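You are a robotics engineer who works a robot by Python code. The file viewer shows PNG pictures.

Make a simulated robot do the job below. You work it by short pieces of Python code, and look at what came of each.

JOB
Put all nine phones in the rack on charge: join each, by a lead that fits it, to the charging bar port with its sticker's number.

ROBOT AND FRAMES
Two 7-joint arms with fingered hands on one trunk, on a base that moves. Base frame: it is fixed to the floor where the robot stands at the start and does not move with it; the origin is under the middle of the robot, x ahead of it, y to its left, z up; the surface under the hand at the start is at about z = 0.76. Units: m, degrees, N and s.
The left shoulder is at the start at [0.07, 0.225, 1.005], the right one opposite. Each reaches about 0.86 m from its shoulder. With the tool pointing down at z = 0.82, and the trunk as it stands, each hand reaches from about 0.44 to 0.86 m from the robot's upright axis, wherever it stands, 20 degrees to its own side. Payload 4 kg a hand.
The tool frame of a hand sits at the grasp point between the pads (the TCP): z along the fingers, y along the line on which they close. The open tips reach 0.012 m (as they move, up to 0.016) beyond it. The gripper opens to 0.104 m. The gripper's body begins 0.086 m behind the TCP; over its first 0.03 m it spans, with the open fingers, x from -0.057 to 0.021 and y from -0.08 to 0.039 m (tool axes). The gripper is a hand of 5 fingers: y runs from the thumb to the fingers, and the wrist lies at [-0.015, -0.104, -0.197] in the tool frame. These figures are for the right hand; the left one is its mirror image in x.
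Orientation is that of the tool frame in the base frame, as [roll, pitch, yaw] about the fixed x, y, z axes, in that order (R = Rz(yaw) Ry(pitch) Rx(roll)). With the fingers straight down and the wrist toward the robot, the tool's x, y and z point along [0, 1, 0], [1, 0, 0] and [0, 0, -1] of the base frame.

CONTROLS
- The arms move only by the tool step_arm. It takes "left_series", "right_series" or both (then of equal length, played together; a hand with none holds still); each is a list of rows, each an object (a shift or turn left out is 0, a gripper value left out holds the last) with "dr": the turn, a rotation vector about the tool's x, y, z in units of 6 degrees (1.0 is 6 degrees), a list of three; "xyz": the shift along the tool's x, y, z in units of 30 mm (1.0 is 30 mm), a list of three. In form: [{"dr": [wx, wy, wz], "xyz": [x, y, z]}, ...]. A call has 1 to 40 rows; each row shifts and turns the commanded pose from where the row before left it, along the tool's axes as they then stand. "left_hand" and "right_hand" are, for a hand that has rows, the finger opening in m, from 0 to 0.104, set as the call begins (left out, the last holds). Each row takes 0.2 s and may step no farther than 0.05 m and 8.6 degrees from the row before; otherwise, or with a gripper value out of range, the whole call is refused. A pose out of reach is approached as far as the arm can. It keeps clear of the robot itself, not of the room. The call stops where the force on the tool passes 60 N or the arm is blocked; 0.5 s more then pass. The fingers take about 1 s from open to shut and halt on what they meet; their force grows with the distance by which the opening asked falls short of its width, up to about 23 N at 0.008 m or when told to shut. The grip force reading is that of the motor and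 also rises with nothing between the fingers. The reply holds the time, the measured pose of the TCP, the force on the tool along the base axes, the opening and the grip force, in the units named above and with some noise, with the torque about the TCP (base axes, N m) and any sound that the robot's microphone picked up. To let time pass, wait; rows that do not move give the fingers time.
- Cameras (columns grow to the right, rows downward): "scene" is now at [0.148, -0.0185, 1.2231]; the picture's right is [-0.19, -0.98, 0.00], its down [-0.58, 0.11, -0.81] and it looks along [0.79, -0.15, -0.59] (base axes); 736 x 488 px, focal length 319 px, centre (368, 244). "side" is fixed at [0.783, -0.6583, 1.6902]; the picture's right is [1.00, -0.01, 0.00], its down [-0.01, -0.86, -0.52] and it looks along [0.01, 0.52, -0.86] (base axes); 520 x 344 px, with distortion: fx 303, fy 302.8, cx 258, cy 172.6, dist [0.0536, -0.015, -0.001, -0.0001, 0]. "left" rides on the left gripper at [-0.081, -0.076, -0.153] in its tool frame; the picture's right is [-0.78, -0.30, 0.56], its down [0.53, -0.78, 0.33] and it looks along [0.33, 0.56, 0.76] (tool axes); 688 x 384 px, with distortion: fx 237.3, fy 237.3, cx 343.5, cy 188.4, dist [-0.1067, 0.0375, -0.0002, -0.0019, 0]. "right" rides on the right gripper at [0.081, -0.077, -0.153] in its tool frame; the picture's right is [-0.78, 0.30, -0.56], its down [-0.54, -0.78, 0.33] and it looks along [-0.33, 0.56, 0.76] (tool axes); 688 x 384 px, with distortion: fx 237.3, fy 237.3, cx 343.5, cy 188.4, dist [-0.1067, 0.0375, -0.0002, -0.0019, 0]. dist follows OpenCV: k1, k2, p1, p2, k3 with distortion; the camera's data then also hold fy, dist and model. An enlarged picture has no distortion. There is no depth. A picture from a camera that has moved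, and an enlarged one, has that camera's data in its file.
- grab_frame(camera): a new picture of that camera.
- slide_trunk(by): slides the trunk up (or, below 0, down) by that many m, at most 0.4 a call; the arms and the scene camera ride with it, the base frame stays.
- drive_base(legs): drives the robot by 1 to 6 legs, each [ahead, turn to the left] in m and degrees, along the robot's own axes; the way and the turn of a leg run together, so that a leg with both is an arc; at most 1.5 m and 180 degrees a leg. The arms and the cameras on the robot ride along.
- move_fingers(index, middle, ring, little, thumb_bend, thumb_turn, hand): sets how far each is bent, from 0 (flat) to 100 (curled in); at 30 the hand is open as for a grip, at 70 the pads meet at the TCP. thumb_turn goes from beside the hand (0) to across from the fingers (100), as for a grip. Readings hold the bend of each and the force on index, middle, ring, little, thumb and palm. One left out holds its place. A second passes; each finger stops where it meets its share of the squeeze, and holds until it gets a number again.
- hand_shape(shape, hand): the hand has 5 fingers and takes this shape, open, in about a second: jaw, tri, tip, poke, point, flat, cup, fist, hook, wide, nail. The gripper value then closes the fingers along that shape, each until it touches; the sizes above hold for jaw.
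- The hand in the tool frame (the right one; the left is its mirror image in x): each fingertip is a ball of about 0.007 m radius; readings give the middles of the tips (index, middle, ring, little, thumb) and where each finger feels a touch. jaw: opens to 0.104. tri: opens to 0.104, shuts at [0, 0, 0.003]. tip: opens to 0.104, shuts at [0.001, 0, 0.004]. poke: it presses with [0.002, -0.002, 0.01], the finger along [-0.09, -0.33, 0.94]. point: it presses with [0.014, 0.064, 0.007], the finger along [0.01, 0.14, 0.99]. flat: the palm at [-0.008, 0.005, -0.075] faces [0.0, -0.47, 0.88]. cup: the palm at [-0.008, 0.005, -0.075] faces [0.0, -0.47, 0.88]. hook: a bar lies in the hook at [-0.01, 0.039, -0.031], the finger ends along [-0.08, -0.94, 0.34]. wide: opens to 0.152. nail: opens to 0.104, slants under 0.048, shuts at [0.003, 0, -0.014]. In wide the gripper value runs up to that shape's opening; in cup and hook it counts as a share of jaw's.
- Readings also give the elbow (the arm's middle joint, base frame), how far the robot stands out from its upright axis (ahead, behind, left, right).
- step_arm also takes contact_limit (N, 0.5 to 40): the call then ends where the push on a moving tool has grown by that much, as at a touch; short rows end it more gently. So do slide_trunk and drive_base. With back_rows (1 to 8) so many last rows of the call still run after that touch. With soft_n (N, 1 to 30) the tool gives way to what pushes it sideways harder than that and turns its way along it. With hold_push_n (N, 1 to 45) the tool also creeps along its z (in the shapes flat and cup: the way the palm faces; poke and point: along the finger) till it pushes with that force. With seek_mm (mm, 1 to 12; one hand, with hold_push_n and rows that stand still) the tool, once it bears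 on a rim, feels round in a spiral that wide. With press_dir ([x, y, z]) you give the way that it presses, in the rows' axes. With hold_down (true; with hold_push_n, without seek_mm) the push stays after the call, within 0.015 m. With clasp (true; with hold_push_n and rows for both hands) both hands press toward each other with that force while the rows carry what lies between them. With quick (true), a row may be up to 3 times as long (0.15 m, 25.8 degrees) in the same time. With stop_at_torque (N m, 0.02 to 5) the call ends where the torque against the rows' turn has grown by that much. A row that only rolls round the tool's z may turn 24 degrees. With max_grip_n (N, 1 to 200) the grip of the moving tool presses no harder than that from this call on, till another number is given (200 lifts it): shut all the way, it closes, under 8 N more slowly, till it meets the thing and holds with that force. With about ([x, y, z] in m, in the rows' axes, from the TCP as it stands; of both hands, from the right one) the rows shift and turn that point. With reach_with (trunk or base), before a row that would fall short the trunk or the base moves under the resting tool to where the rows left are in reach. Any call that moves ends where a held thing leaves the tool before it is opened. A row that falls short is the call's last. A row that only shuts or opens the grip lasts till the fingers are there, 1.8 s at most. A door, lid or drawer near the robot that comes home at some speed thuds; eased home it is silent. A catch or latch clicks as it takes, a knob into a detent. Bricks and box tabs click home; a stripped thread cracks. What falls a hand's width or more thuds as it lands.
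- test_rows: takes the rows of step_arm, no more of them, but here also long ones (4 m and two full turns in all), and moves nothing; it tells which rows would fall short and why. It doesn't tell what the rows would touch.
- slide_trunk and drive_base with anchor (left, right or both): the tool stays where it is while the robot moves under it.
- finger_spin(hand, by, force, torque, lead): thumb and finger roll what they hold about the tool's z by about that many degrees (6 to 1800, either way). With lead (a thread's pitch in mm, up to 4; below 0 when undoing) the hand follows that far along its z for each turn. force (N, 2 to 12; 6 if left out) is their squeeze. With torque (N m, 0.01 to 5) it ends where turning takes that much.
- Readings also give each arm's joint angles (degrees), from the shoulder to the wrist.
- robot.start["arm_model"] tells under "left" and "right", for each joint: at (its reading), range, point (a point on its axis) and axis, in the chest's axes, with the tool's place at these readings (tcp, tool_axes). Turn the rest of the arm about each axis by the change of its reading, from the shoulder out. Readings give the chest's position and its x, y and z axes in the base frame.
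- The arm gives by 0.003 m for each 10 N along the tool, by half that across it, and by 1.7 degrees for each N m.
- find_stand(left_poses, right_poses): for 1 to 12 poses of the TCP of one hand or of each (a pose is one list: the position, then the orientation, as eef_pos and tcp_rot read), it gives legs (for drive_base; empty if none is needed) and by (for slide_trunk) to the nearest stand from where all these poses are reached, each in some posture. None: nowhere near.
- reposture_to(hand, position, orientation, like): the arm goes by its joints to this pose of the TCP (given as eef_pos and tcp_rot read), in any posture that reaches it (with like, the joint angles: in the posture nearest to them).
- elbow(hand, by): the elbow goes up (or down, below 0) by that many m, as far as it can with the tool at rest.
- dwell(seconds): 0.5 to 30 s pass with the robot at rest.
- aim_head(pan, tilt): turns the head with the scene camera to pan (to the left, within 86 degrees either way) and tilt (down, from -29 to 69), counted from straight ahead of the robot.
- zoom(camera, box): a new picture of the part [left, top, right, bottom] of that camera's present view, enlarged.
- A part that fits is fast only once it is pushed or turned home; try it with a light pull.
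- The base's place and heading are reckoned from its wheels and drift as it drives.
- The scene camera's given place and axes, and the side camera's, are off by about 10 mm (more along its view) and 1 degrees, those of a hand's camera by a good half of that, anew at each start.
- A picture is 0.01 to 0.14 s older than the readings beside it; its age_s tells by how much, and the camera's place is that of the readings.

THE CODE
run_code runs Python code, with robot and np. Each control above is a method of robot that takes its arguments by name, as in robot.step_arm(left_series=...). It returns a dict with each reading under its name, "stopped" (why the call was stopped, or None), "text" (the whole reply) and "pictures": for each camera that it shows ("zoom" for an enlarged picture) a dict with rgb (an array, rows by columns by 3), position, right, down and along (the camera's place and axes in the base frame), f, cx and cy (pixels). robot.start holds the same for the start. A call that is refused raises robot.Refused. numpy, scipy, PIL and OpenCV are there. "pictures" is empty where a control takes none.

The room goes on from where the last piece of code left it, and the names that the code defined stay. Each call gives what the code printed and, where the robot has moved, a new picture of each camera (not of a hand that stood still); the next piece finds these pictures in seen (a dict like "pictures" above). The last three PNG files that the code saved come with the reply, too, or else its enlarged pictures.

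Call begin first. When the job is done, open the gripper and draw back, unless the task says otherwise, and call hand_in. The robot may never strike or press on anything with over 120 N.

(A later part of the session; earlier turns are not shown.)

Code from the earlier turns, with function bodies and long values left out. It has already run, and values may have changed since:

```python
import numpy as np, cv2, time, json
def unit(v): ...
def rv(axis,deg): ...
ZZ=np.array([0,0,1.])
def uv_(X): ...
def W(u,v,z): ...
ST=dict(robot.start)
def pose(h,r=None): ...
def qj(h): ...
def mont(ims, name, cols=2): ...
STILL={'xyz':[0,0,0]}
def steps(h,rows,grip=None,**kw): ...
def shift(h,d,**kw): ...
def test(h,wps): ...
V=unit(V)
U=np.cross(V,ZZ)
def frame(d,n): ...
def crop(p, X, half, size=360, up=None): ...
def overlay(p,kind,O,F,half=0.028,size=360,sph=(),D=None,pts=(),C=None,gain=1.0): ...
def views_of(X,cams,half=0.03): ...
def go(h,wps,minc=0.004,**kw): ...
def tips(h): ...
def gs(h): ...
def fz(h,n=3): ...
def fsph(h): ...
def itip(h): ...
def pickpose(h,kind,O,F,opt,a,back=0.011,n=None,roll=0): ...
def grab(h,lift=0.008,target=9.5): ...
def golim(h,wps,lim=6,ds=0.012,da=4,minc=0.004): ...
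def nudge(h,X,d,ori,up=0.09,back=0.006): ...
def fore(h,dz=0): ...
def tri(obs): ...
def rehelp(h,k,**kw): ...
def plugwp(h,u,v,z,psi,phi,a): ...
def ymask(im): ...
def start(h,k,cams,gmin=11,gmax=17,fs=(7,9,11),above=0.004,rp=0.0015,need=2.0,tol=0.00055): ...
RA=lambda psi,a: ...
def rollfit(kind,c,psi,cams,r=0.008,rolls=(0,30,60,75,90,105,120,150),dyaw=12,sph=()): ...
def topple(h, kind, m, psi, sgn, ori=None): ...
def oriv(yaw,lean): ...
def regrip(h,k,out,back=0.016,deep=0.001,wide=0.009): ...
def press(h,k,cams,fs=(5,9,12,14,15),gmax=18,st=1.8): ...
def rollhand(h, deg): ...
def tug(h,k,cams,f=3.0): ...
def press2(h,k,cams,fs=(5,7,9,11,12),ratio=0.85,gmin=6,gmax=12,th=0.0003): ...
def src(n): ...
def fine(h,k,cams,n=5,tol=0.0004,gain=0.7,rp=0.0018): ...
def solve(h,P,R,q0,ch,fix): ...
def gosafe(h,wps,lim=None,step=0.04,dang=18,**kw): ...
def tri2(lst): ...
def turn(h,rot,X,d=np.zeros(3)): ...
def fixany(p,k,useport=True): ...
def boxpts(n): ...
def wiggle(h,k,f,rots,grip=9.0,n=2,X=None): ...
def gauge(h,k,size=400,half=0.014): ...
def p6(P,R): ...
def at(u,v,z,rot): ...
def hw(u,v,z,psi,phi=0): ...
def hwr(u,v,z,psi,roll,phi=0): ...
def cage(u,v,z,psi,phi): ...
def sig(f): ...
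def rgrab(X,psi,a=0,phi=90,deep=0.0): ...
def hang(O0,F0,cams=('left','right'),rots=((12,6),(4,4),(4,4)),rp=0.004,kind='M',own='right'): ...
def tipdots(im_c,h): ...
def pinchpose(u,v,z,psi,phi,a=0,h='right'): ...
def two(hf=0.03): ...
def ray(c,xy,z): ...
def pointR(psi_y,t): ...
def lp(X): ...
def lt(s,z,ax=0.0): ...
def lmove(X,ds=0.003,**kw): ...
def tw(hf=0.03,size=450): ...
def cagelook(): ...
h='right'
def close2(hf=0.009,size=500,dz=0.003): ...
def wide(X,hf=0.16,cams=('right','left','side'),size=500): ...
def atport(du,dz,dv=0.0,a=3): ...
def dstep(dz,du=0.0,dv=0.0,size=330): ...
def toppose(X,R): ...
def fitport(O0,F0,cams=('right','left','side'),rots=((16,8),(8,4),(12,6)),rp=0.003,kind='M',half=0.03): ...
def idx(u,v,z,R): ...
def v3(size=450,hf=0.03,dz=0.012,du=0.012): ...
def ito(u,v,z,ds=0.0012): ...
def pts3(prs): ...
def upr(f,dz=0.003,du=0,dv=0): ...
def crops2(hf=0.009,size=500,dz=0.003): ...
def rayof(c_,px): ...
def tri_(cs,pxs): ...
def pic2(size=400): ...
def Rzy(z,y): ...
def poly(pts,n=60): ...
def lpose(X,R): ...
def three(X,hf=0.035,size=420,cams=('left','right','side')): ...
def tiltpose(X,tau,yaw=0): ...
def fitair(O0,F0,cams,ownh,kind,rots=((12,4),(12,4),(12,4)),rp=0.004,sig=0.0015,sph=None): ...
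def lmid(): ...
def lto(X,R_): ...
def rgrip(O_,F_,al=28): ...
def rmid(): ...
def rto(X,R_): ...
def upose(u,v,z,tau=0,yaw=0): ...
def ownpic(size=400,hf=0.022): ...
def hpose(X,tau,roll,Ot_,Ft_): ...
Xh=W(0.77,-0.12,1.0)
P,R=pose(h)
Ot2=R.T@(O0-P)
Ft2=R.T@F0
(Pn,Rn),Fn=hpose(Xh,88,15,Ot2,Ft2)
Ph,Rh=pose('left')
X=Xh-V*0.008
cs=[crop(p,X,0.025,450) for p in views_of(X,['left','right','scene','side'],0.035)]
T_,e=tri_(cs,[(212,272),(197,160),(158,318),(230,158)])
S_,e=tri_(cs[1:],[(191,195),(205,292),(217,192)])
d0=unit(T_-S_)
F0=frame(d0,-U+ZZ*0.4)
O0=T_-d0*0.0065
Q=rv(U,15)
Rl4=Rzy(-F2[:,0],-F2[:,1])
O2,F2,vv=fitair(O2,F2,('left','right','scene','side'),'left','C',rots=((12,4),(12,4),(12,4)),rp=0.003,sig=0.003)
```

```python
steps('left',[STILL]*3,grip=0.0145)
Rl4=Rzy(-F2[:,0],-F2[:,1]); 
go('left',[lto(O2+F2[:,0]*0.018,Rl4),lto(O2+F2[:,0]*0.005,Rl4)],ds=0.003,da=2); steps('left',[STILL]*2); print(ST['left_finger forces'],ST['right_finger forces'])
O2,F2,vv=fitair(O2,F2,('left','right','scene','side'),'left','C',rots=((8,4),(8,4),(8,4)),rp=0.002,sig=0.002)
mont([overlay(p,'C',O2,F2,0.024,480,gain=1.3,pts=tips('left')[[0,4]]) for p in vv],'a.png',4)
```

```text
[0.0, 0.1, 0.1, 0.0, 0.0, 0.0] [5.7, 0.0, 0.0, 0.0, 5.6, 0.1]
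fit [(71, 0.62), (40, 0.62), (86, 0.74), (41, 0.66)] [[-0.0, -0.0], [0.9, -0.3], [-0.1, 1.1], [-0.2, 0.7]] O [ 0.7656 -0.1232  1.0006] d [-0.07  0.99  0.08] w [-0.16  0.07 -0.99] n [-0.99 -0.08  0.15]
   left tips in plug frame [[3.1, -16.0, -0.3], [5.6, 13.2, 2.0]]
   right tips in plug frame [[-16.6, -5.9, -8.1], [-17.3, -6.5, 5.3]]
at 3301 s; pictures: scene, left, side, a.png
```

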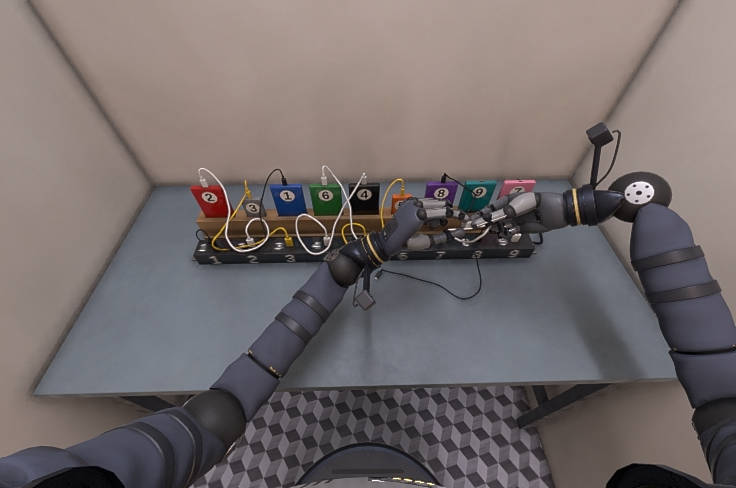

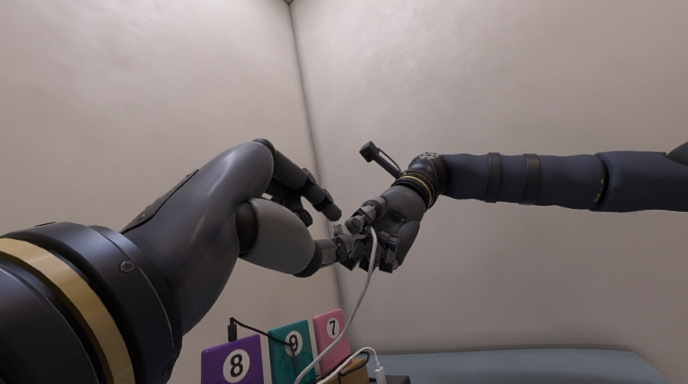

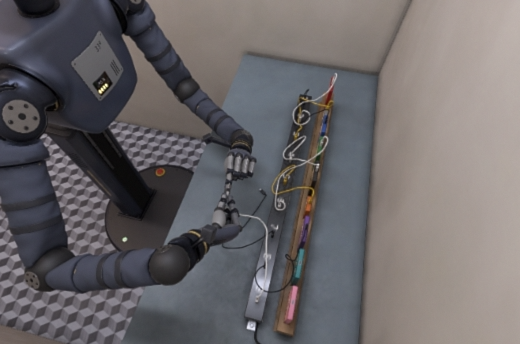

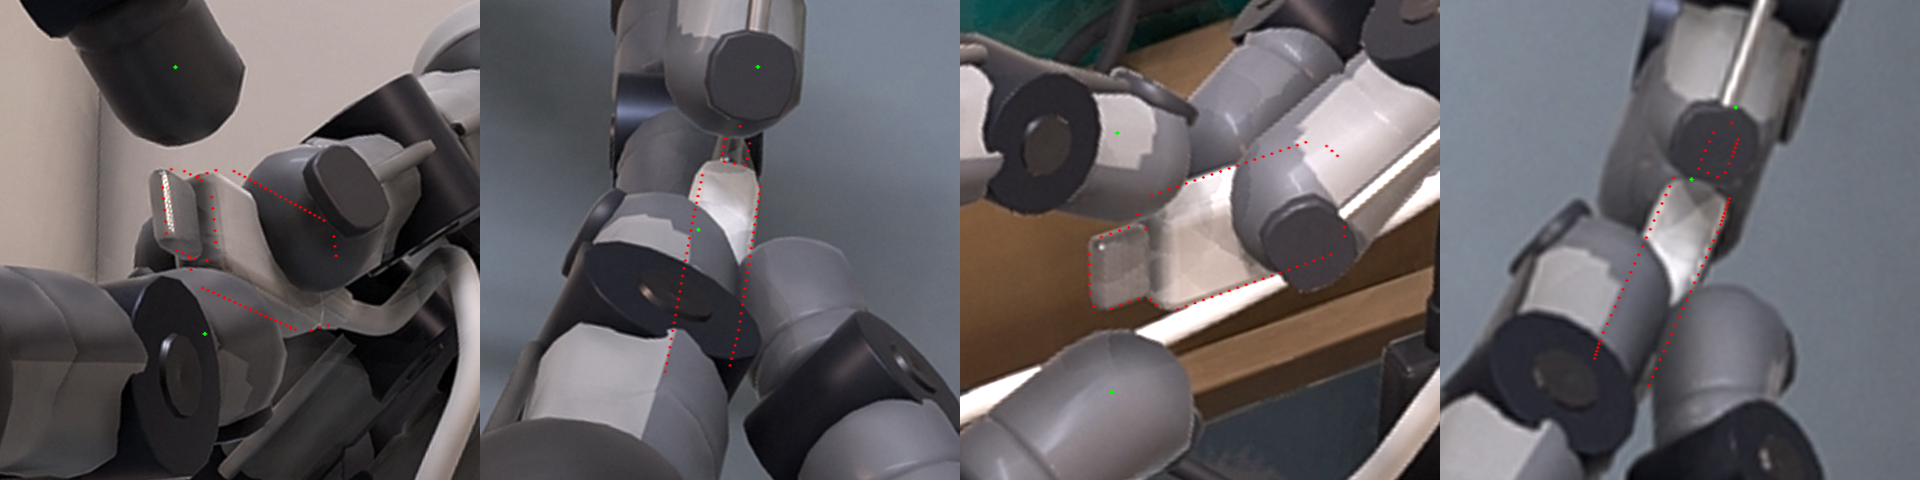

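```python
shift('left',F2@np.array([0,0.0012,-0.0022]),ds=0.001); shift('left',F2@np.array([-0.0065,0,0]),ds=0.0015); steps('left',[STILL]*2); print(ST['left_finger forces'],ST['right_finger forces'],fz('left',2))
print(np.round((tips('left')[[0,4]]-O2)@F2*1000,1))
mont(three(O2-F2[:,0]*0.004,hf=0.022,size=480,cams=('left','right','scene','side')),'a.png',4)
```

```text
[0.0, 0.0, 0.0, 0.0, 0.0, 0.1] [5.8, 0.0, 0.0, 0.0, 5.7, 0.0] [-0.141   0.1914 -0.18  ]
[[ -3.2 -14.5  -2.5]
 [ -0.7  14.7  -0.3]]
at 3304 s; pictures: scene, left, side, a.png
```

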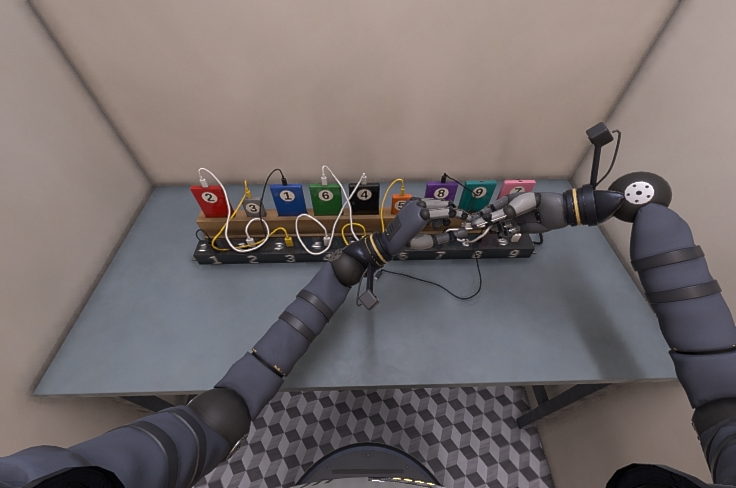

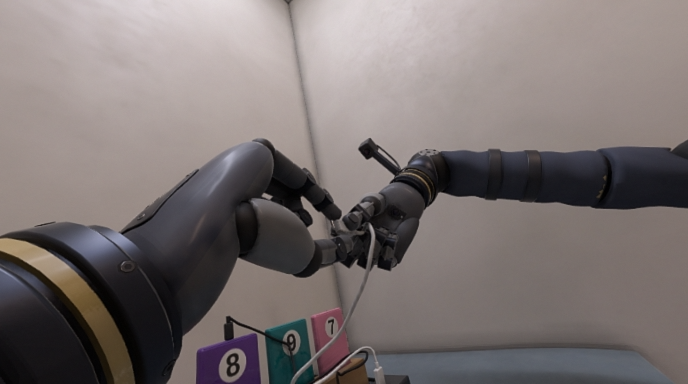

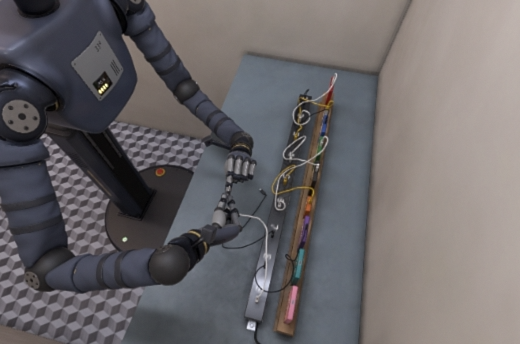

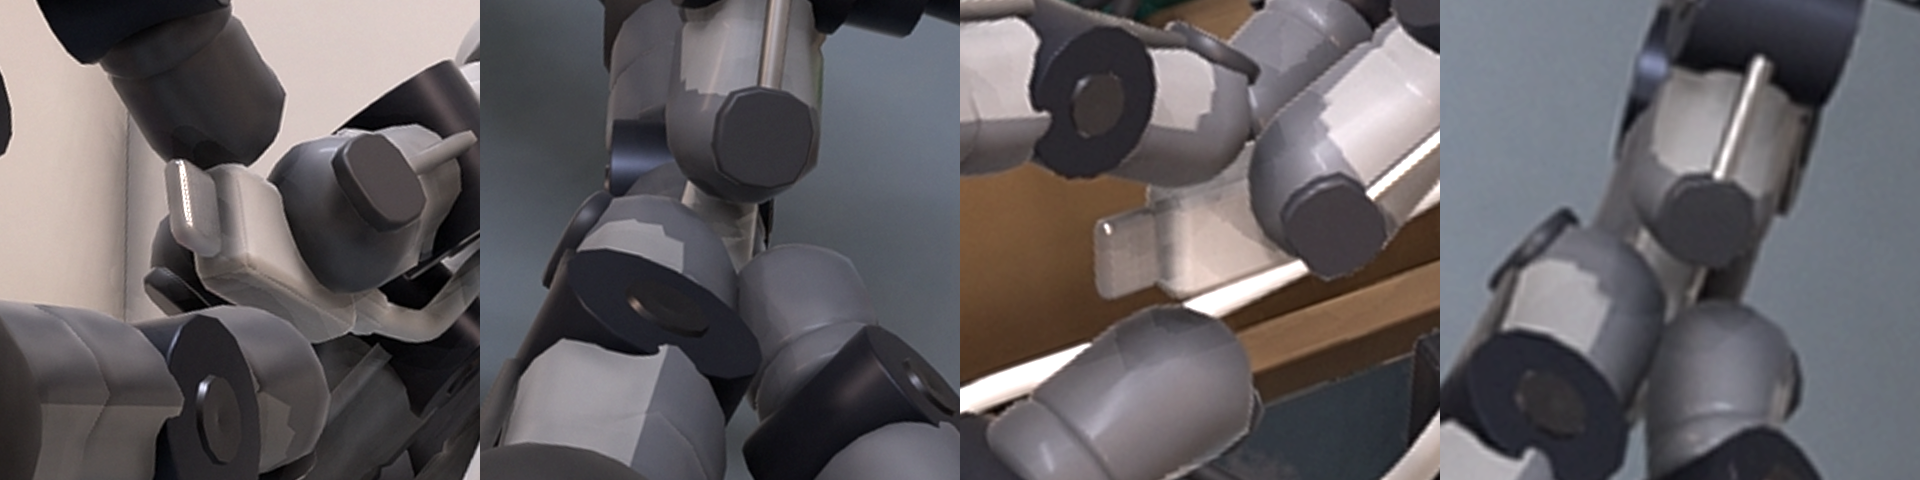

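```python
shift('left',F2@np.array([-0.0016,-0.0008,0.0002]),ds=0.001); steps('left',[STILL]*2); print(np.round((tips('left')[[0,4]]-O2)@F2*1000,1),ST['left_finger forces'],fz('left',2))
r=steps('left',[STILL]*7,grip=0.0,max_grip_n=4); gs('left'); gs(h)
print(np.round((tips('left')[[0,4]]-O2)@F2*1000,1))
mont(three(O2-F2[:,0]*0.004,hf=0.022,size=480,cams=('left','right','scene','side')),'a.png',4)
```

```text
[[ -4.6 -15.3  -3.1]
 [ -2.1  13.9  -0.8]] [0.0, 0.0, 0.0, 0.1, 0.1, 0.1] [ 0.1848 -0.3247 -0.21  ]
gap 0.0053 motor 3.3 ff [5.6, 0.0, 0.0, 0.1, 5.2] tips [-0.0011, 0.0112, 0.0052] [-0.0005, -0.0119, 0.0028] touch ([-0.0012, 0.0068, 0.0055], [0.0007, -0.006, 0.0034]) F [-0.2, 0.4, 0.4] z 1.0014
gap 0.0001 motor 1.5 ff [5.6, 0.0, 0.0, 0.1, 5.8] tips [0.0018, 0.0011, 0.0039] [-0.0041, -0.0109, 0.0047] touch ([-0.0002, -0.0028, 0.0048], [-0.0027, -0.0082, 0.0046]) F [0.2, -0.9, -1.4] z 1.0038
[[ -5.7 -12.2  -1.8]
 [ -2.6  10.8  -0.8]]
at 3308 s; pictures: scene, left, side, a.png
```

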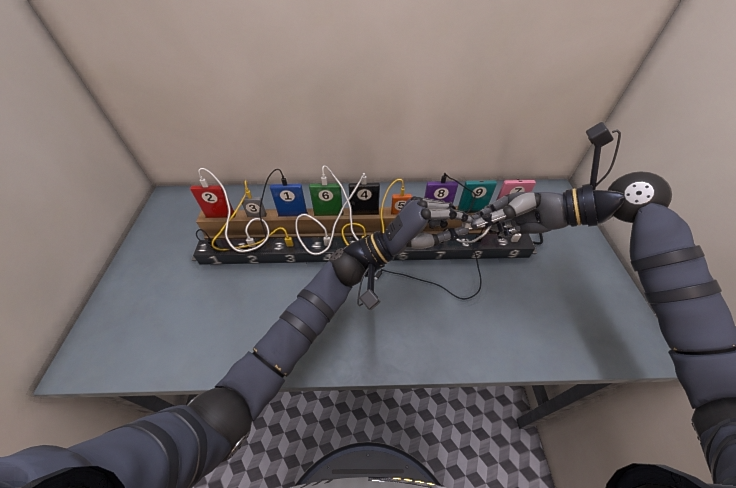

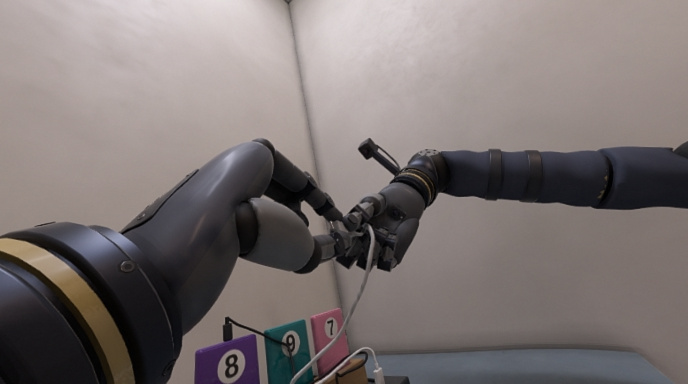

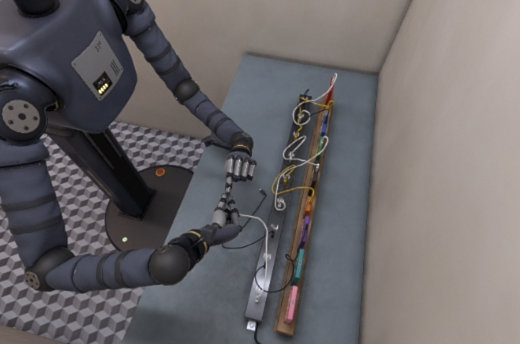

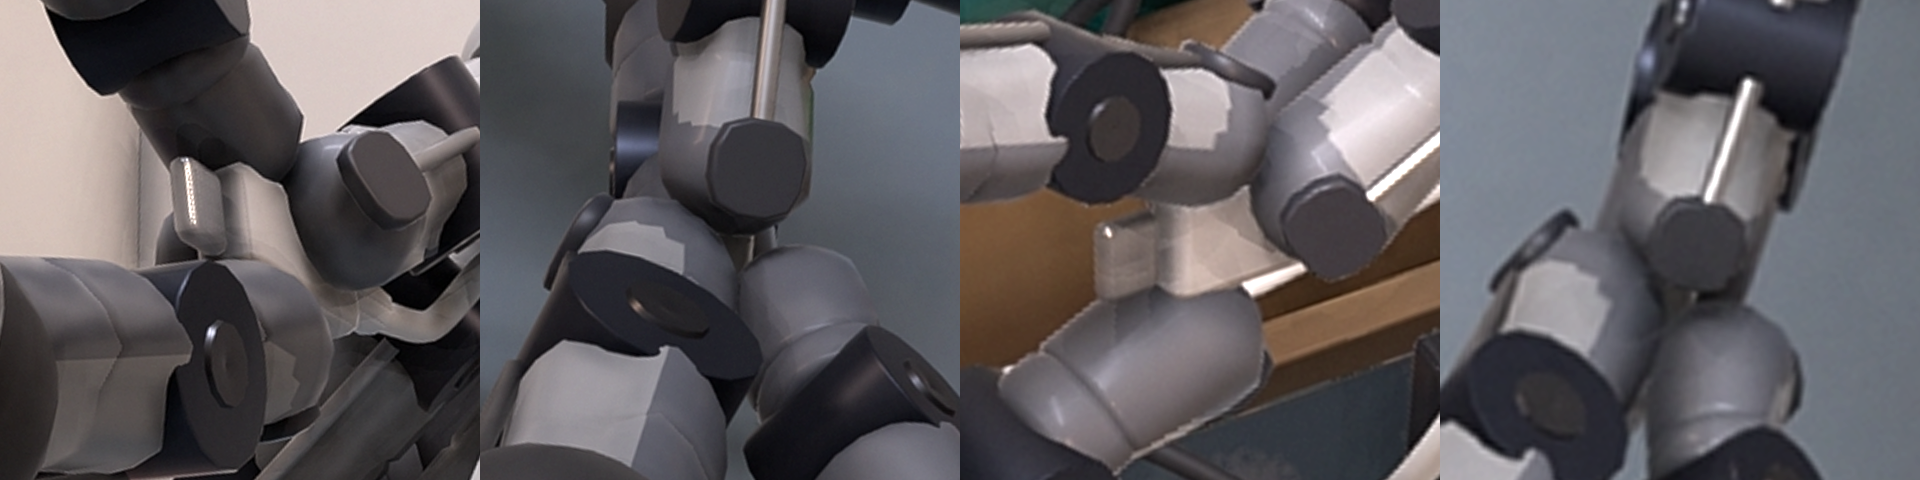

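```python
r=steps(h,[STILL]*5,grip=0.0125,max_grip_n=5); gs('left'); gs(h)
O2,F2,vv=fitair(O2,F2,('right','left','scene','side'),'right','C',rots=((12,4),(12,4),(12,4)),rp=0.003,sig=0.002)
mont([overlay(p,'C',O2,F2,0.024,480,gain=1.3,pts=tips('right')[[0,4]]) for p in vv],'a.png',4)
```

```text
gap 0.0052 motor 4.3 ff [6.0, 0.1, 0.1, 0.0, 5.6] tips [-0.0005, 0.0115, 0.0033] [-0.0005, -0.0119, 0.0028] touch ([-0.0012, 0.0076, 0.0052], [-0.0001, -0.0054, 0.0025]) F [0.9, 1.2, -0.1] z 1.0012
gap 0.0117 motor 0.0 ff [0.1, 0.1, 0.1, 0.1, 0.1] tips [-0.0001, 0.014, 0.0037] [0.0, -0.0149, 0.0028] touch (None, [0.0024, -0.0098, 0.0072]) F [-1.3, -0.6, 0.1] z 1.004
fit [(58, 0.83), (91, 0.67), (79, 0.78), (45, 0.69)] [[-0.0, -0.0], [0.4, 0.9], [1.4, 0.4], [-0.2, 0.7]] O [ 0.7664 -0.1247  1.0001] d [-0.06  0.99  0.11] w [-0.08  0.1  -0.99] n [-1.   -0.07  0.07]
   left tips in plug frame [[-1.8, -12.5, -2.9], [-1.2, 10.6, 0.4]]
   right tips in plug frame [[-16.4, 2.4, -17.5], [-15.9, -13.7, 6.5]]
at 3310 s; pictures: scene, right, side, a.png
```

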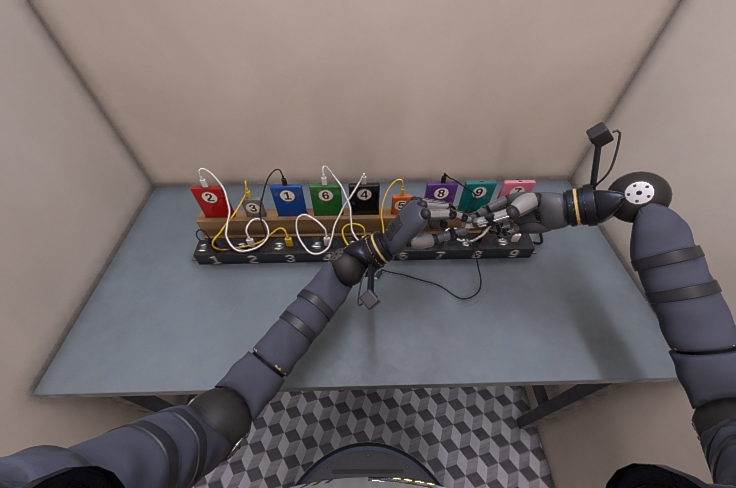

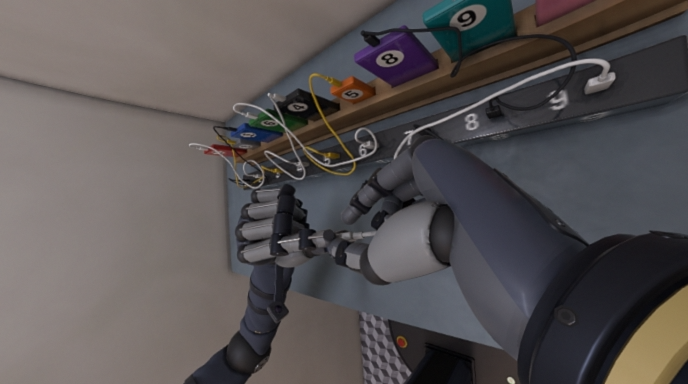

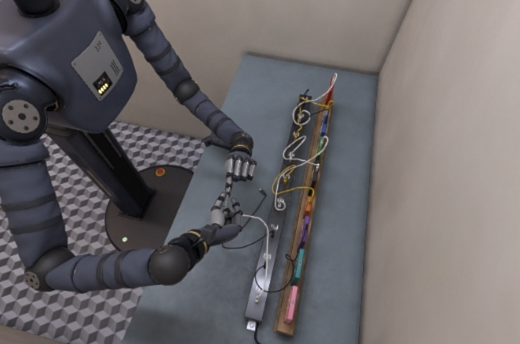

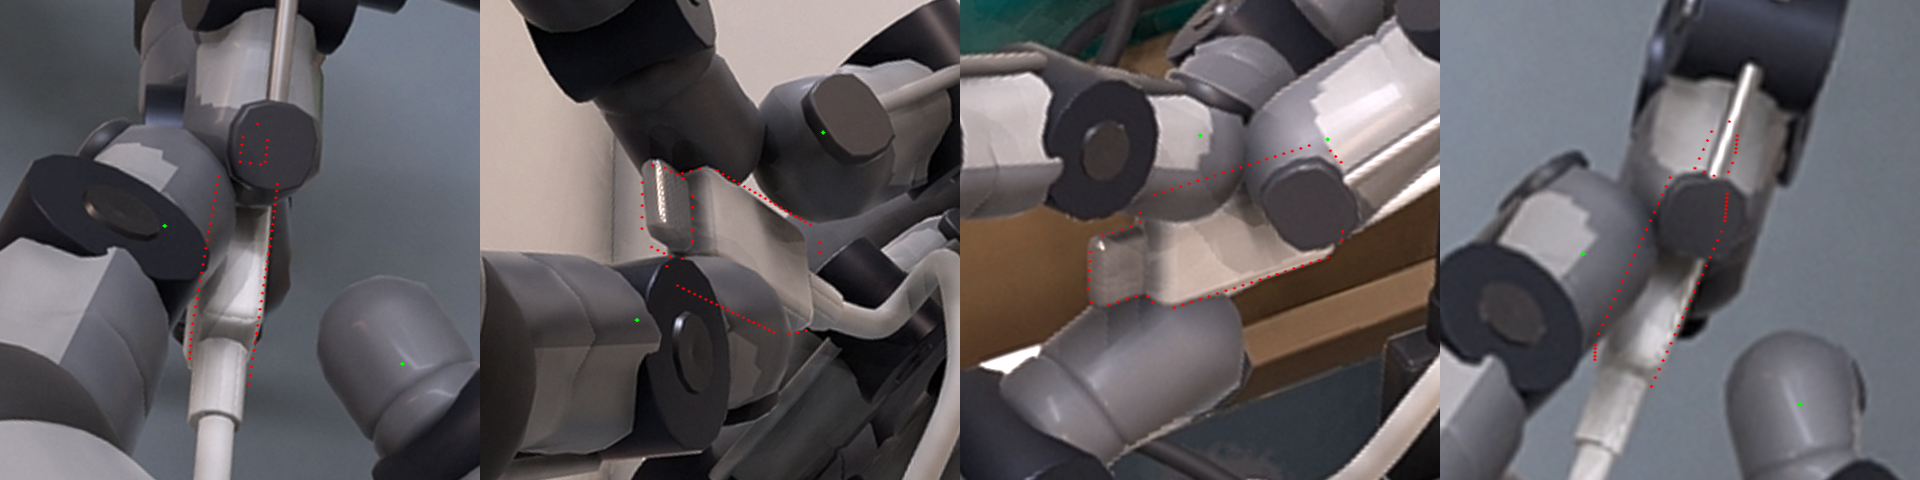

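```python
shift(h,F2@np.array([-0.008,0,0.003]),ds=0.002); steps(h,[STILL]*3,grip=0.017)
Rr=rgrip(O2,F2,20); print(np.round(uv_(Rr[:,1]),2),np.round(uv_(Rr[:,2]),2))
w_=[rto(O2+F2@np.array([-0.026,-0.003,0]),Rr)]; print(test(h,w_)[:100])
go(h,w_,ds=0.003,da=3); steps(h,[STILL]*2); gs('left'); print(np.round(qj(h)),uv_(ST['right_elbow']))
O2,F2,vv=fitair(O2,F2,('right','left','scene','side'),'right','C',rots=((12,4),(12,4),(12,4)),rp=0.003,sig=0.002)
mont([overlay(p,'C',O2,F2,0.026,480,gain=1.3,pts=tips('right')[[0,4]]) for p in vv],'a.png',4)
```

```text
[ 1.    0.07 -0.07] [-0.08  0.97 -0.24]
every row is in reach
right fingertips at the last pose, as now bent (base frame): [[0.724, -0.336, 
gap 0.0034 motor 4.3 ff [5.6, 0.1, 0.1, 0.0, 5.7] tips [-0.0005, 0.0107, 0.0042] [0.0003, -0.012, 0.0038] touch ([-0.0022, 0.006, 0.0044], [0.0, -0.0062, 0.0039]) F [0.0, 0.3, 0.0] z 1.0013
[  6.  34.   7. 106.  96. -64.  29.] [ 0.3874 -0.3582  0.9336]
fit [(91, 0.89), (100, 0.89), (103, 0.63), (71, 0.52)] [[0.0, -0.0], [1.6, -0.4], [-0.6, 2.1], [-2.0, -0.1]] O [ 0.7631 -0.1234  1.0007] d [-0.14  0.98  0.11] w [-0.21  0.08 -0.97] n [-0.97 -0.16  0.2 ]
   left tips in plug frame [[-4.8, -12.2, -3.8], [-4.0, 10.5, -4.6]]
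   right tips in plug frame [[-29.3, -5.6, -17.7], [-28.7, -0.6, 13.8]]
at 3316 s; pictures: scene, right, side, a.png
```

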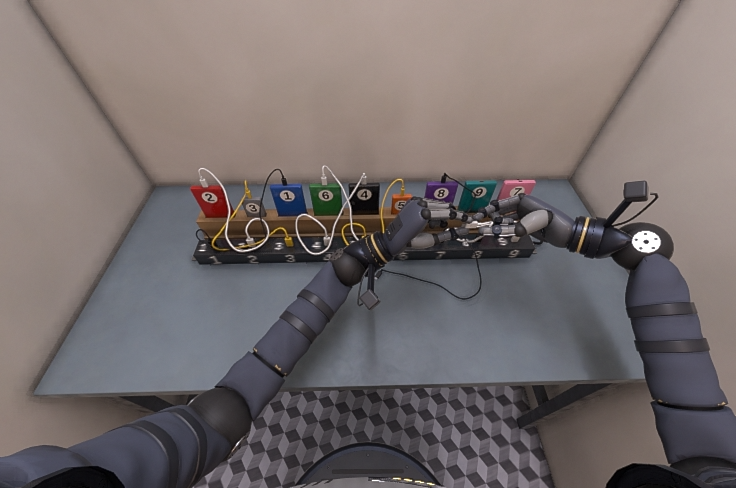

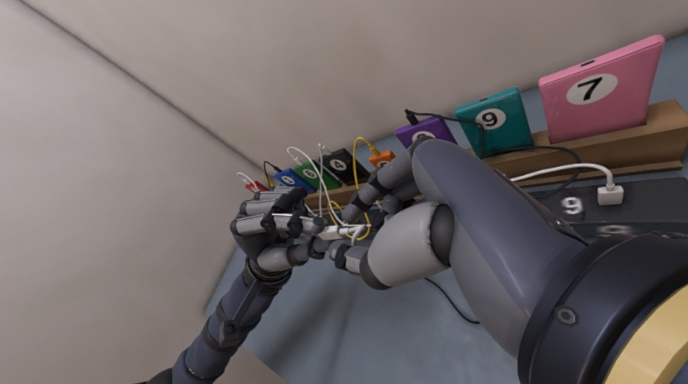

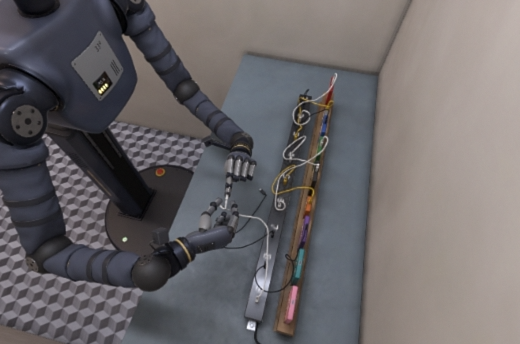

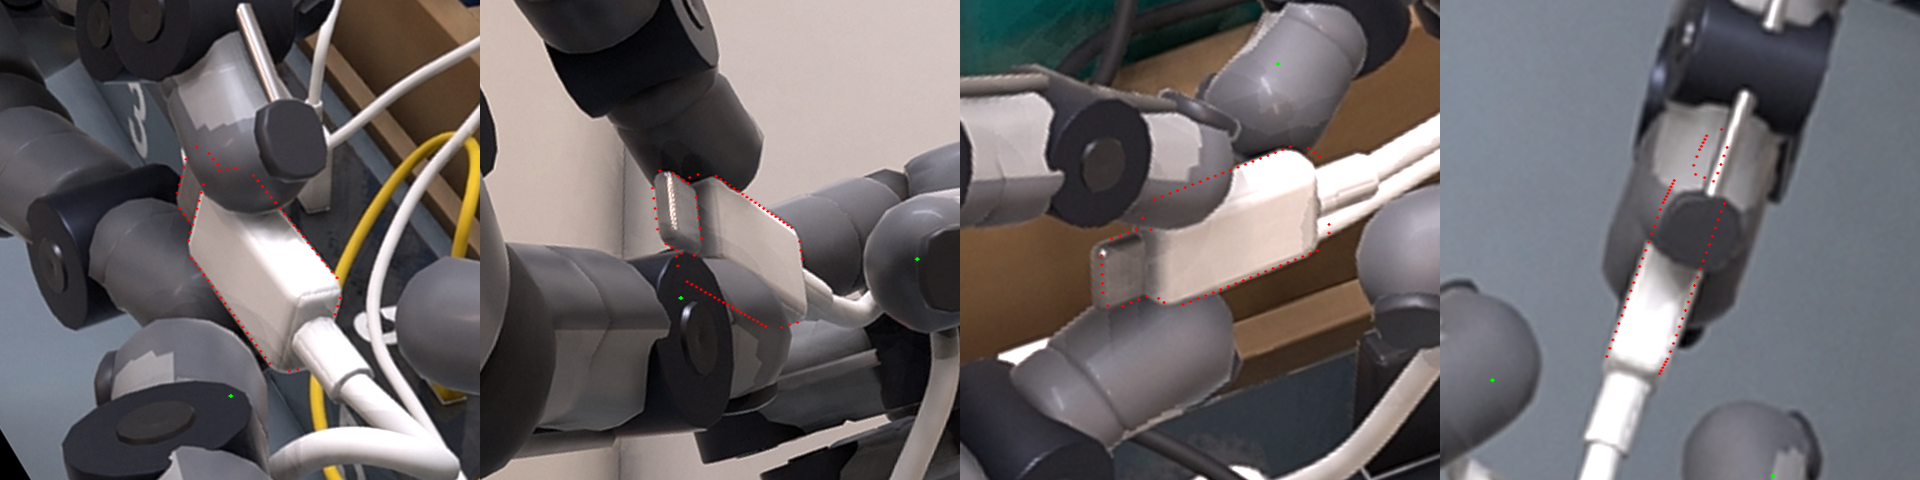

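```python
steps(h,[STILL]*3,grip=0.0125)
Rr=rgrip(O2,F2,20)
go(h,[rto(O2+F2@np.array([-0.026,-0.0005,-0.001]),Rr),rto(O2+F2@np.array([-0.0155,0.0,-0.001]),Rr)],ds=0.002,da=2); steps(h,[STILL]*2); gs('left'); gs(h)
O2,F2,vv=fitair(O2,F2,('right','left','scene','side'),'right','C',rots=((4,4),(4,4),(8,4)),rp=0.002,sig=0.002)
mont([overlay(p,'C',O2,F2,0.022,480,gain=1.2,pts=tips('right')[[0,4]]) for p in vv],'a.png',4)
```

```text
gap 0.0035 motor 4.1 ff [5.2, 0.0, 0.1, 0.0, 6.2] tips [-0.001, 0.0112, 0.0058] [-0.0002, -0.0113, 0.0031] touch ([-0.0012, 0.0073, 0.0044], [-0.0002, -0.0047, 0.004]) F [-0.2, 2.6, -0.7] z 1.0013
gap 0.0108 motor 0.0 ff [0.0, 0.0, 0.1, 0.0, 0.1] tips [0.0015, 0.0127, 0.0045] [-0.0003, -0.0141, 0.0031] touch None F [0.1, -2.5, 0.7] z 0.9988
fit [(86, 0.98), (89, 0.88), (85, 0.74), (50, 0.76)] [[-0.0, 0.0], [-1.1, -1.4], [0.6, 0.2], [-0.4, 1.8]] O [ 0.765  -0.1226  1.003 ] d [-0.17  0.95  0.26] w [-0.27  0.21 -0.94] n [-0.95 -0.23  0.22]
   left tips in plug frame [[-6.2, -10.8, 0.6], [-6.4, 11.8, -1.1]]
   right tips in plug frame [[-15.5, -0.6, -12.2], [-15.5, 1.8, 14.6]]
at 3322 s; pictures: scene, right, side, a.png
```

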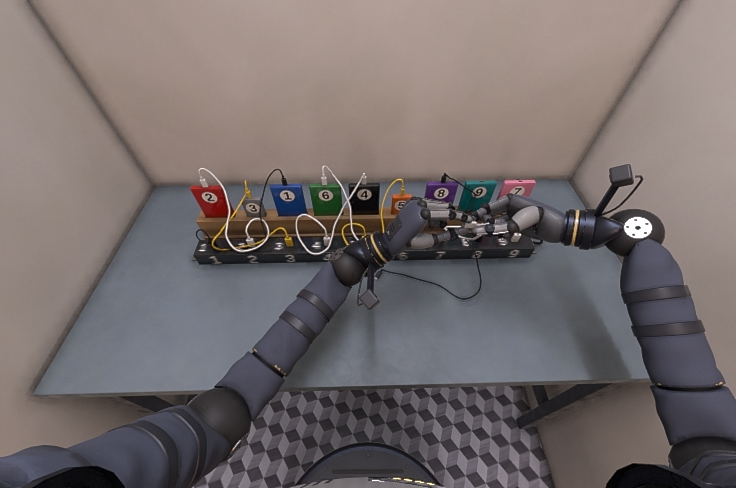

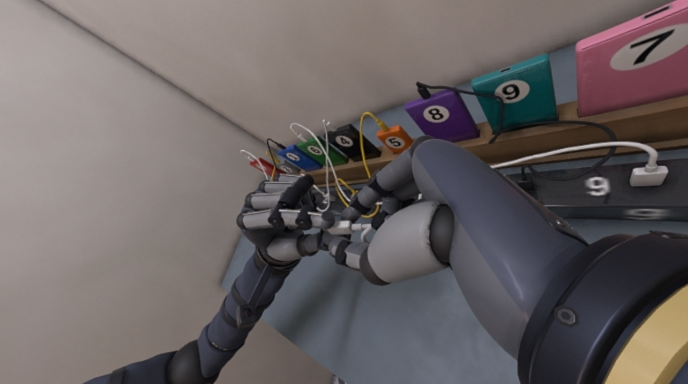

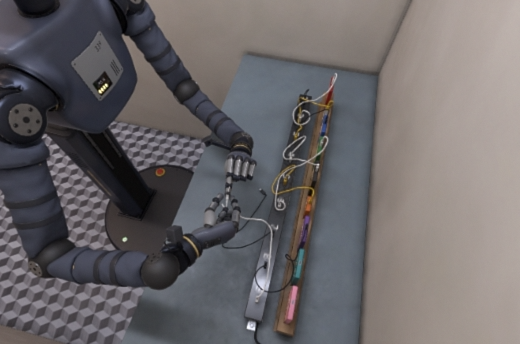

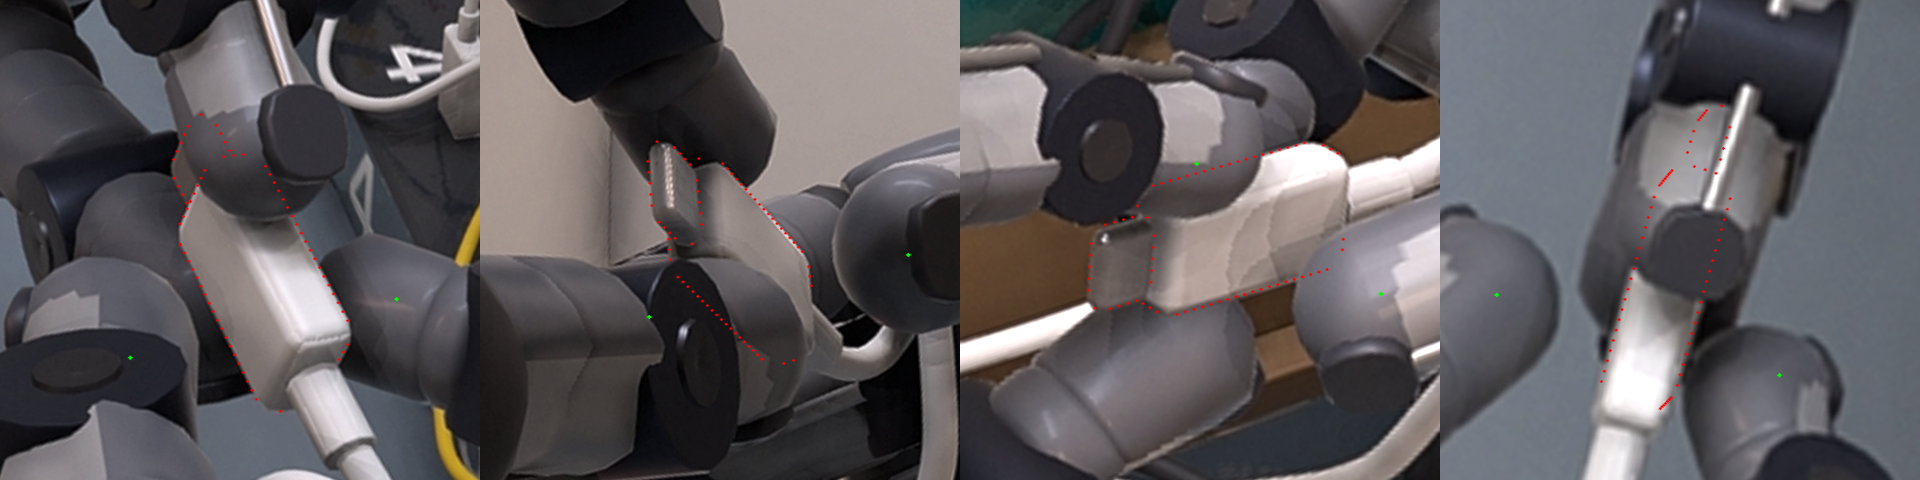

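```python
mont(three(O2-F2[:,0]*0.03,hf=0.055,size=500,cams=('left','right','scene','side')),'a.png',4)
print(np.round((tips('right')-O2)@F2*1000,1)); print(np.round((tips('left')-O2)@F2*1000,1)); print([k_ for k_ in ST if 'touch' in k_], ST.get('right_touch'))
```

```text
[[-15.5  -0.6 -12.2]
 [-64.3 -13.7   9. ]
 [-78.9  -4.   12.7]
 [-89.9   2.8  14.8]
 [-15.5   1.8  14.6]]
[[ -6.2 -10.8   0.6]
 [ 49.9  10.4 -16.4]
 [ 55.8  12.5 -32.7]
 [ 60.8  14.2 -44.6]
 [ -6.4  11.8  -1.1]]
['left_touch'] None
at 3327 s; pictures: a.png
```

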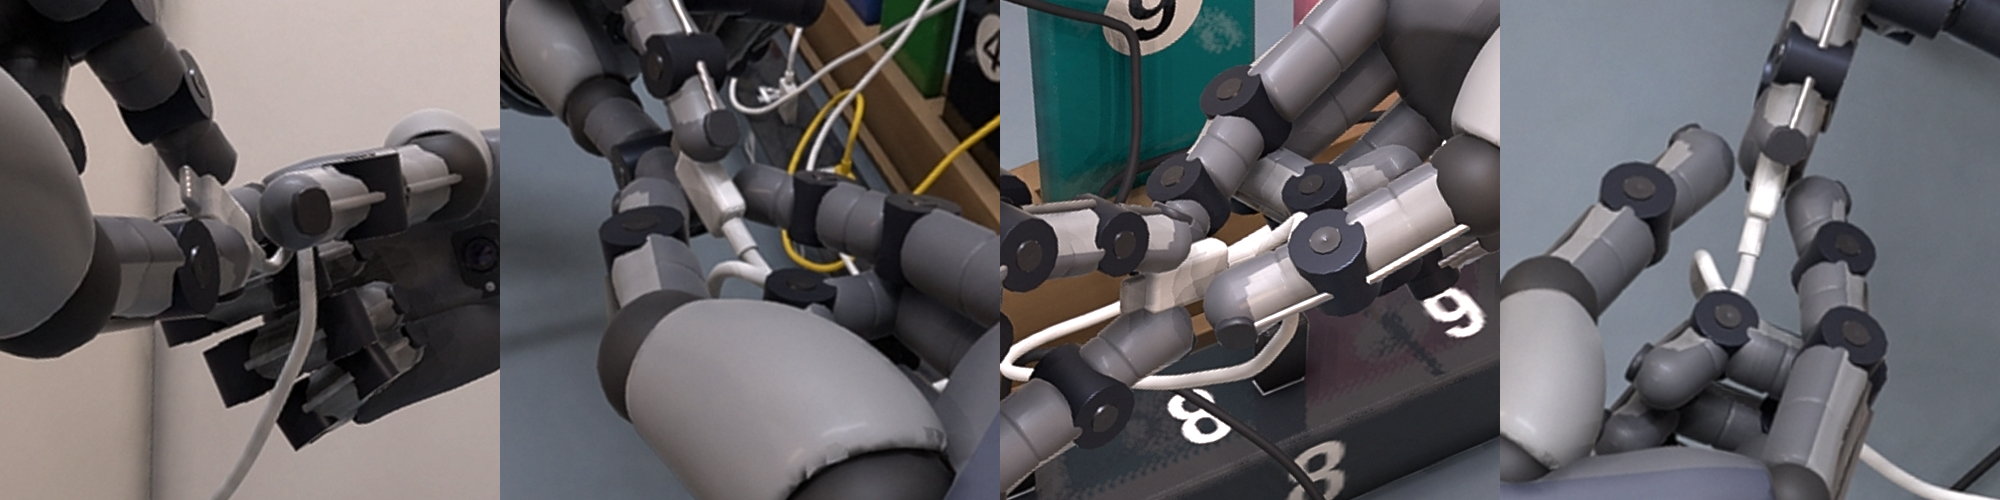

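```python
Rr=rgrip(O2,F2,28)
go(h,[rto(O2+F2@np.array([-0.0155,0.0,0.0003]),Rr)],ds=0.002,da=2); steps(h,[STILL]*2); gs('left'); gs(h)
O2,F2,vv=fitair(O2,F2,('right','left','scene','side'),'right','C',rots=((8,4),(8,4),(8,4)),rp=0.002,sig=0.002)
P,R=pose(h); print(np.round(R.T@F2,2))
mont([overlay(p,'C',O2,F2,0.022,480,gain=1.2,pts=tips('right')[[0,4]]) for p in vv],'a.png',4)
```

```text
gap 0.0031 motor 3.8 ff [5.3, 0.1, 0.1, 0.0, 5.9] tips [-0.0017, 0.0101, 0.0046] [-0.0001, -0.012, 0.0033] touch ([-0.0017, 0.0058, 0.0043], [-0.0012, -0.0065, 0.0042]) F [-0.7, 1.3, -0.6] z 1.0013
gap 0.0112 motor 0.0 ff [0.0, 0.0, 0.0, 0.1, 0.1] tips [0.0008, 0.0132, 0.0037] [-0.0003, -0.0141, 0.0031] touch None F [0.2, -2.7, 0.7] z 0.9994
fit [(74, 0.96), (95, 0.89), (83, 0.7), (56, 0.88)] [[-0.0, -0.0], [-0.1, -0.3], [0.3, 2.0], [-1.1, 1.2]] O [ 0.7629 -0.1224  1.0006] d [-0.24  0.94  0.26] w [-0.24  0.21 -0.95] n [-0.94 -0.29  0.18]
   left tips in plug frame [[-5.3, -12.3, -0.2], [-6.8, 9.8, -1.7]]
   right tips in plug frame [[-15.0, -2.0, -12.3], [-14.5, -2.3, 15.0]]
[[ 0.46 -0.89 -0.06]
 [-0.06  0.04 -1.  ]
 [ 0.89  0.46 -0.04]]
at 3333 s; pictures: scene, right, side, a.png
```

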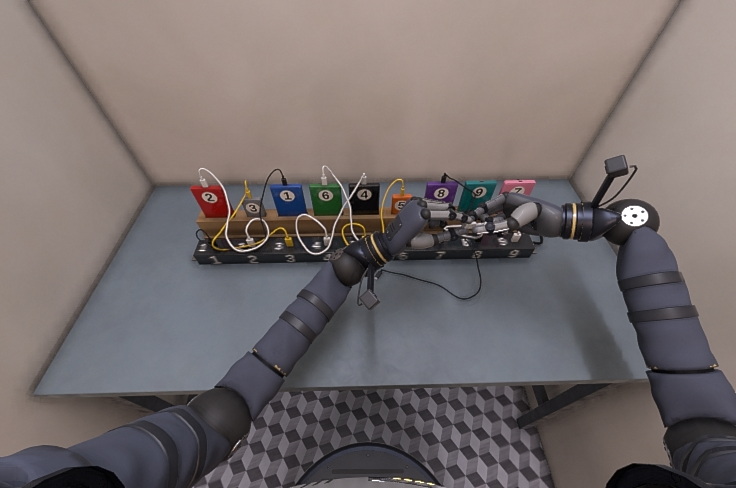

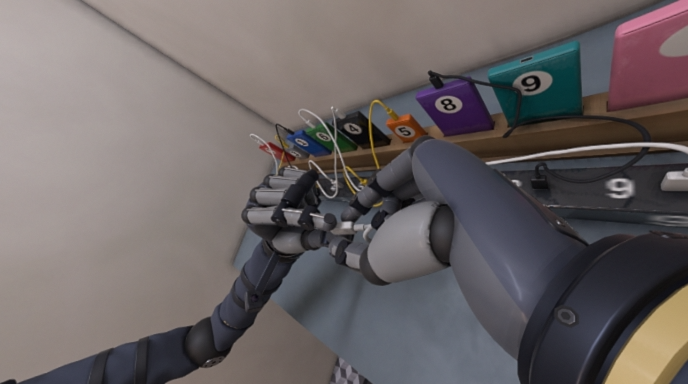

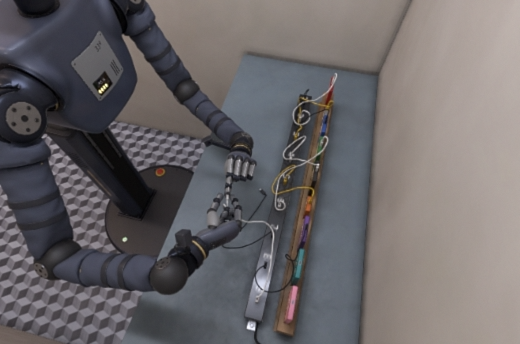

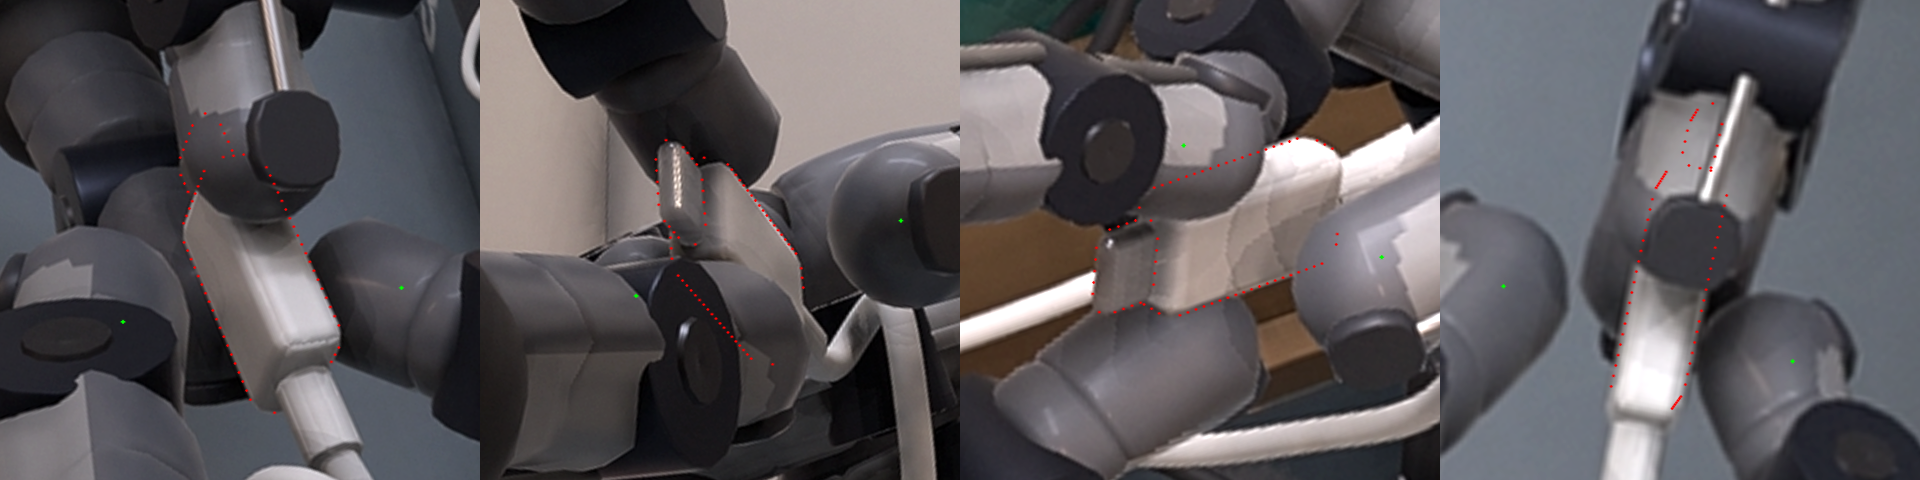

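```python
shift(h,F2@np.array([-0.0015,0.0018,-0.0010]),ds=0.001); r=steps(h,[STILL]*3); print(np.round(uv_(r['right_mean force']),1))
O2,F2,vv=fitair(O2,F2,('right','left','scene','side'),'right','C',rots=((4,4),(4,4),(4,4)),rp=0.002,sig=0.002)
tp=((tips(h)[[0,4]]-O2)@F2).mean(0)*1000
ims=[overlay(p,'C',O2,F2,0.022,450,gain=1.2,pts=tips('right')[[0,4]]) for p in vv]
if -18<tp[0]<-12 and abs(tp[1])<1.5 and abs(tp[2])<2:
    r=steps(h,[STILL]*7,grip=0.0,max_grip_n=5); gs(h); gs('left')
    ims+=three(O2-F2[:,0]*0.008,hf=0.022,size=450,cams=('right','left','scene','side'))
mont(ims,'a.png',4)
```

```text
[ 0.6 -1.1  0.5]
fit [(74, 0.99), (90, 0.9), (75, 0.83), (53, 0.72)] [[-0.0, -0.0], [-0.6, -0.7], [0.5, 1.2], [-0.3, 0.6]] O [ 0.7632 -0.1228  1.0011] d [-0.28  0.92  0.27] w [-0.26  0.2  -0.94] n [-0.92 -0.33  0.19]
   left tips in plug frame [[-5.1, -11.8, 0.4], [-7.3, 9.4, -0.9]]
   right tips in plug frame [[-16.5, 0.8, -13.3], [-14.7, 1.2, 14.0]]
gap 0.0 motor 5.0 ff [9.1, 0.0, 0.0, 0.0, 7.1] tips [0.0025, 0.0074, 0.0056] [0.0005, -0.0097, 0.0039] touch ([0.0024, 0.0018, 0.0039], [0.0004, -0.0042, 0.0039]) F [2.9, -2.2, -0.2] z 0.9963
gap 0.0031 motor 4.1 ff [5.3, 0.1, 0.0, 0.0, 5.9] tips [-0.0017, 0.0101, 0.0046] [-0.0009, -0.0126, 0.0037] touch ([-0.0011, 0.0049, 0.0037], [-0.0013, -0.0072, 0.004]) F [-1.5, 2.3, 0.4] z 1.0014
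at 3343 s; pictures: scene, right, side, a.png
```

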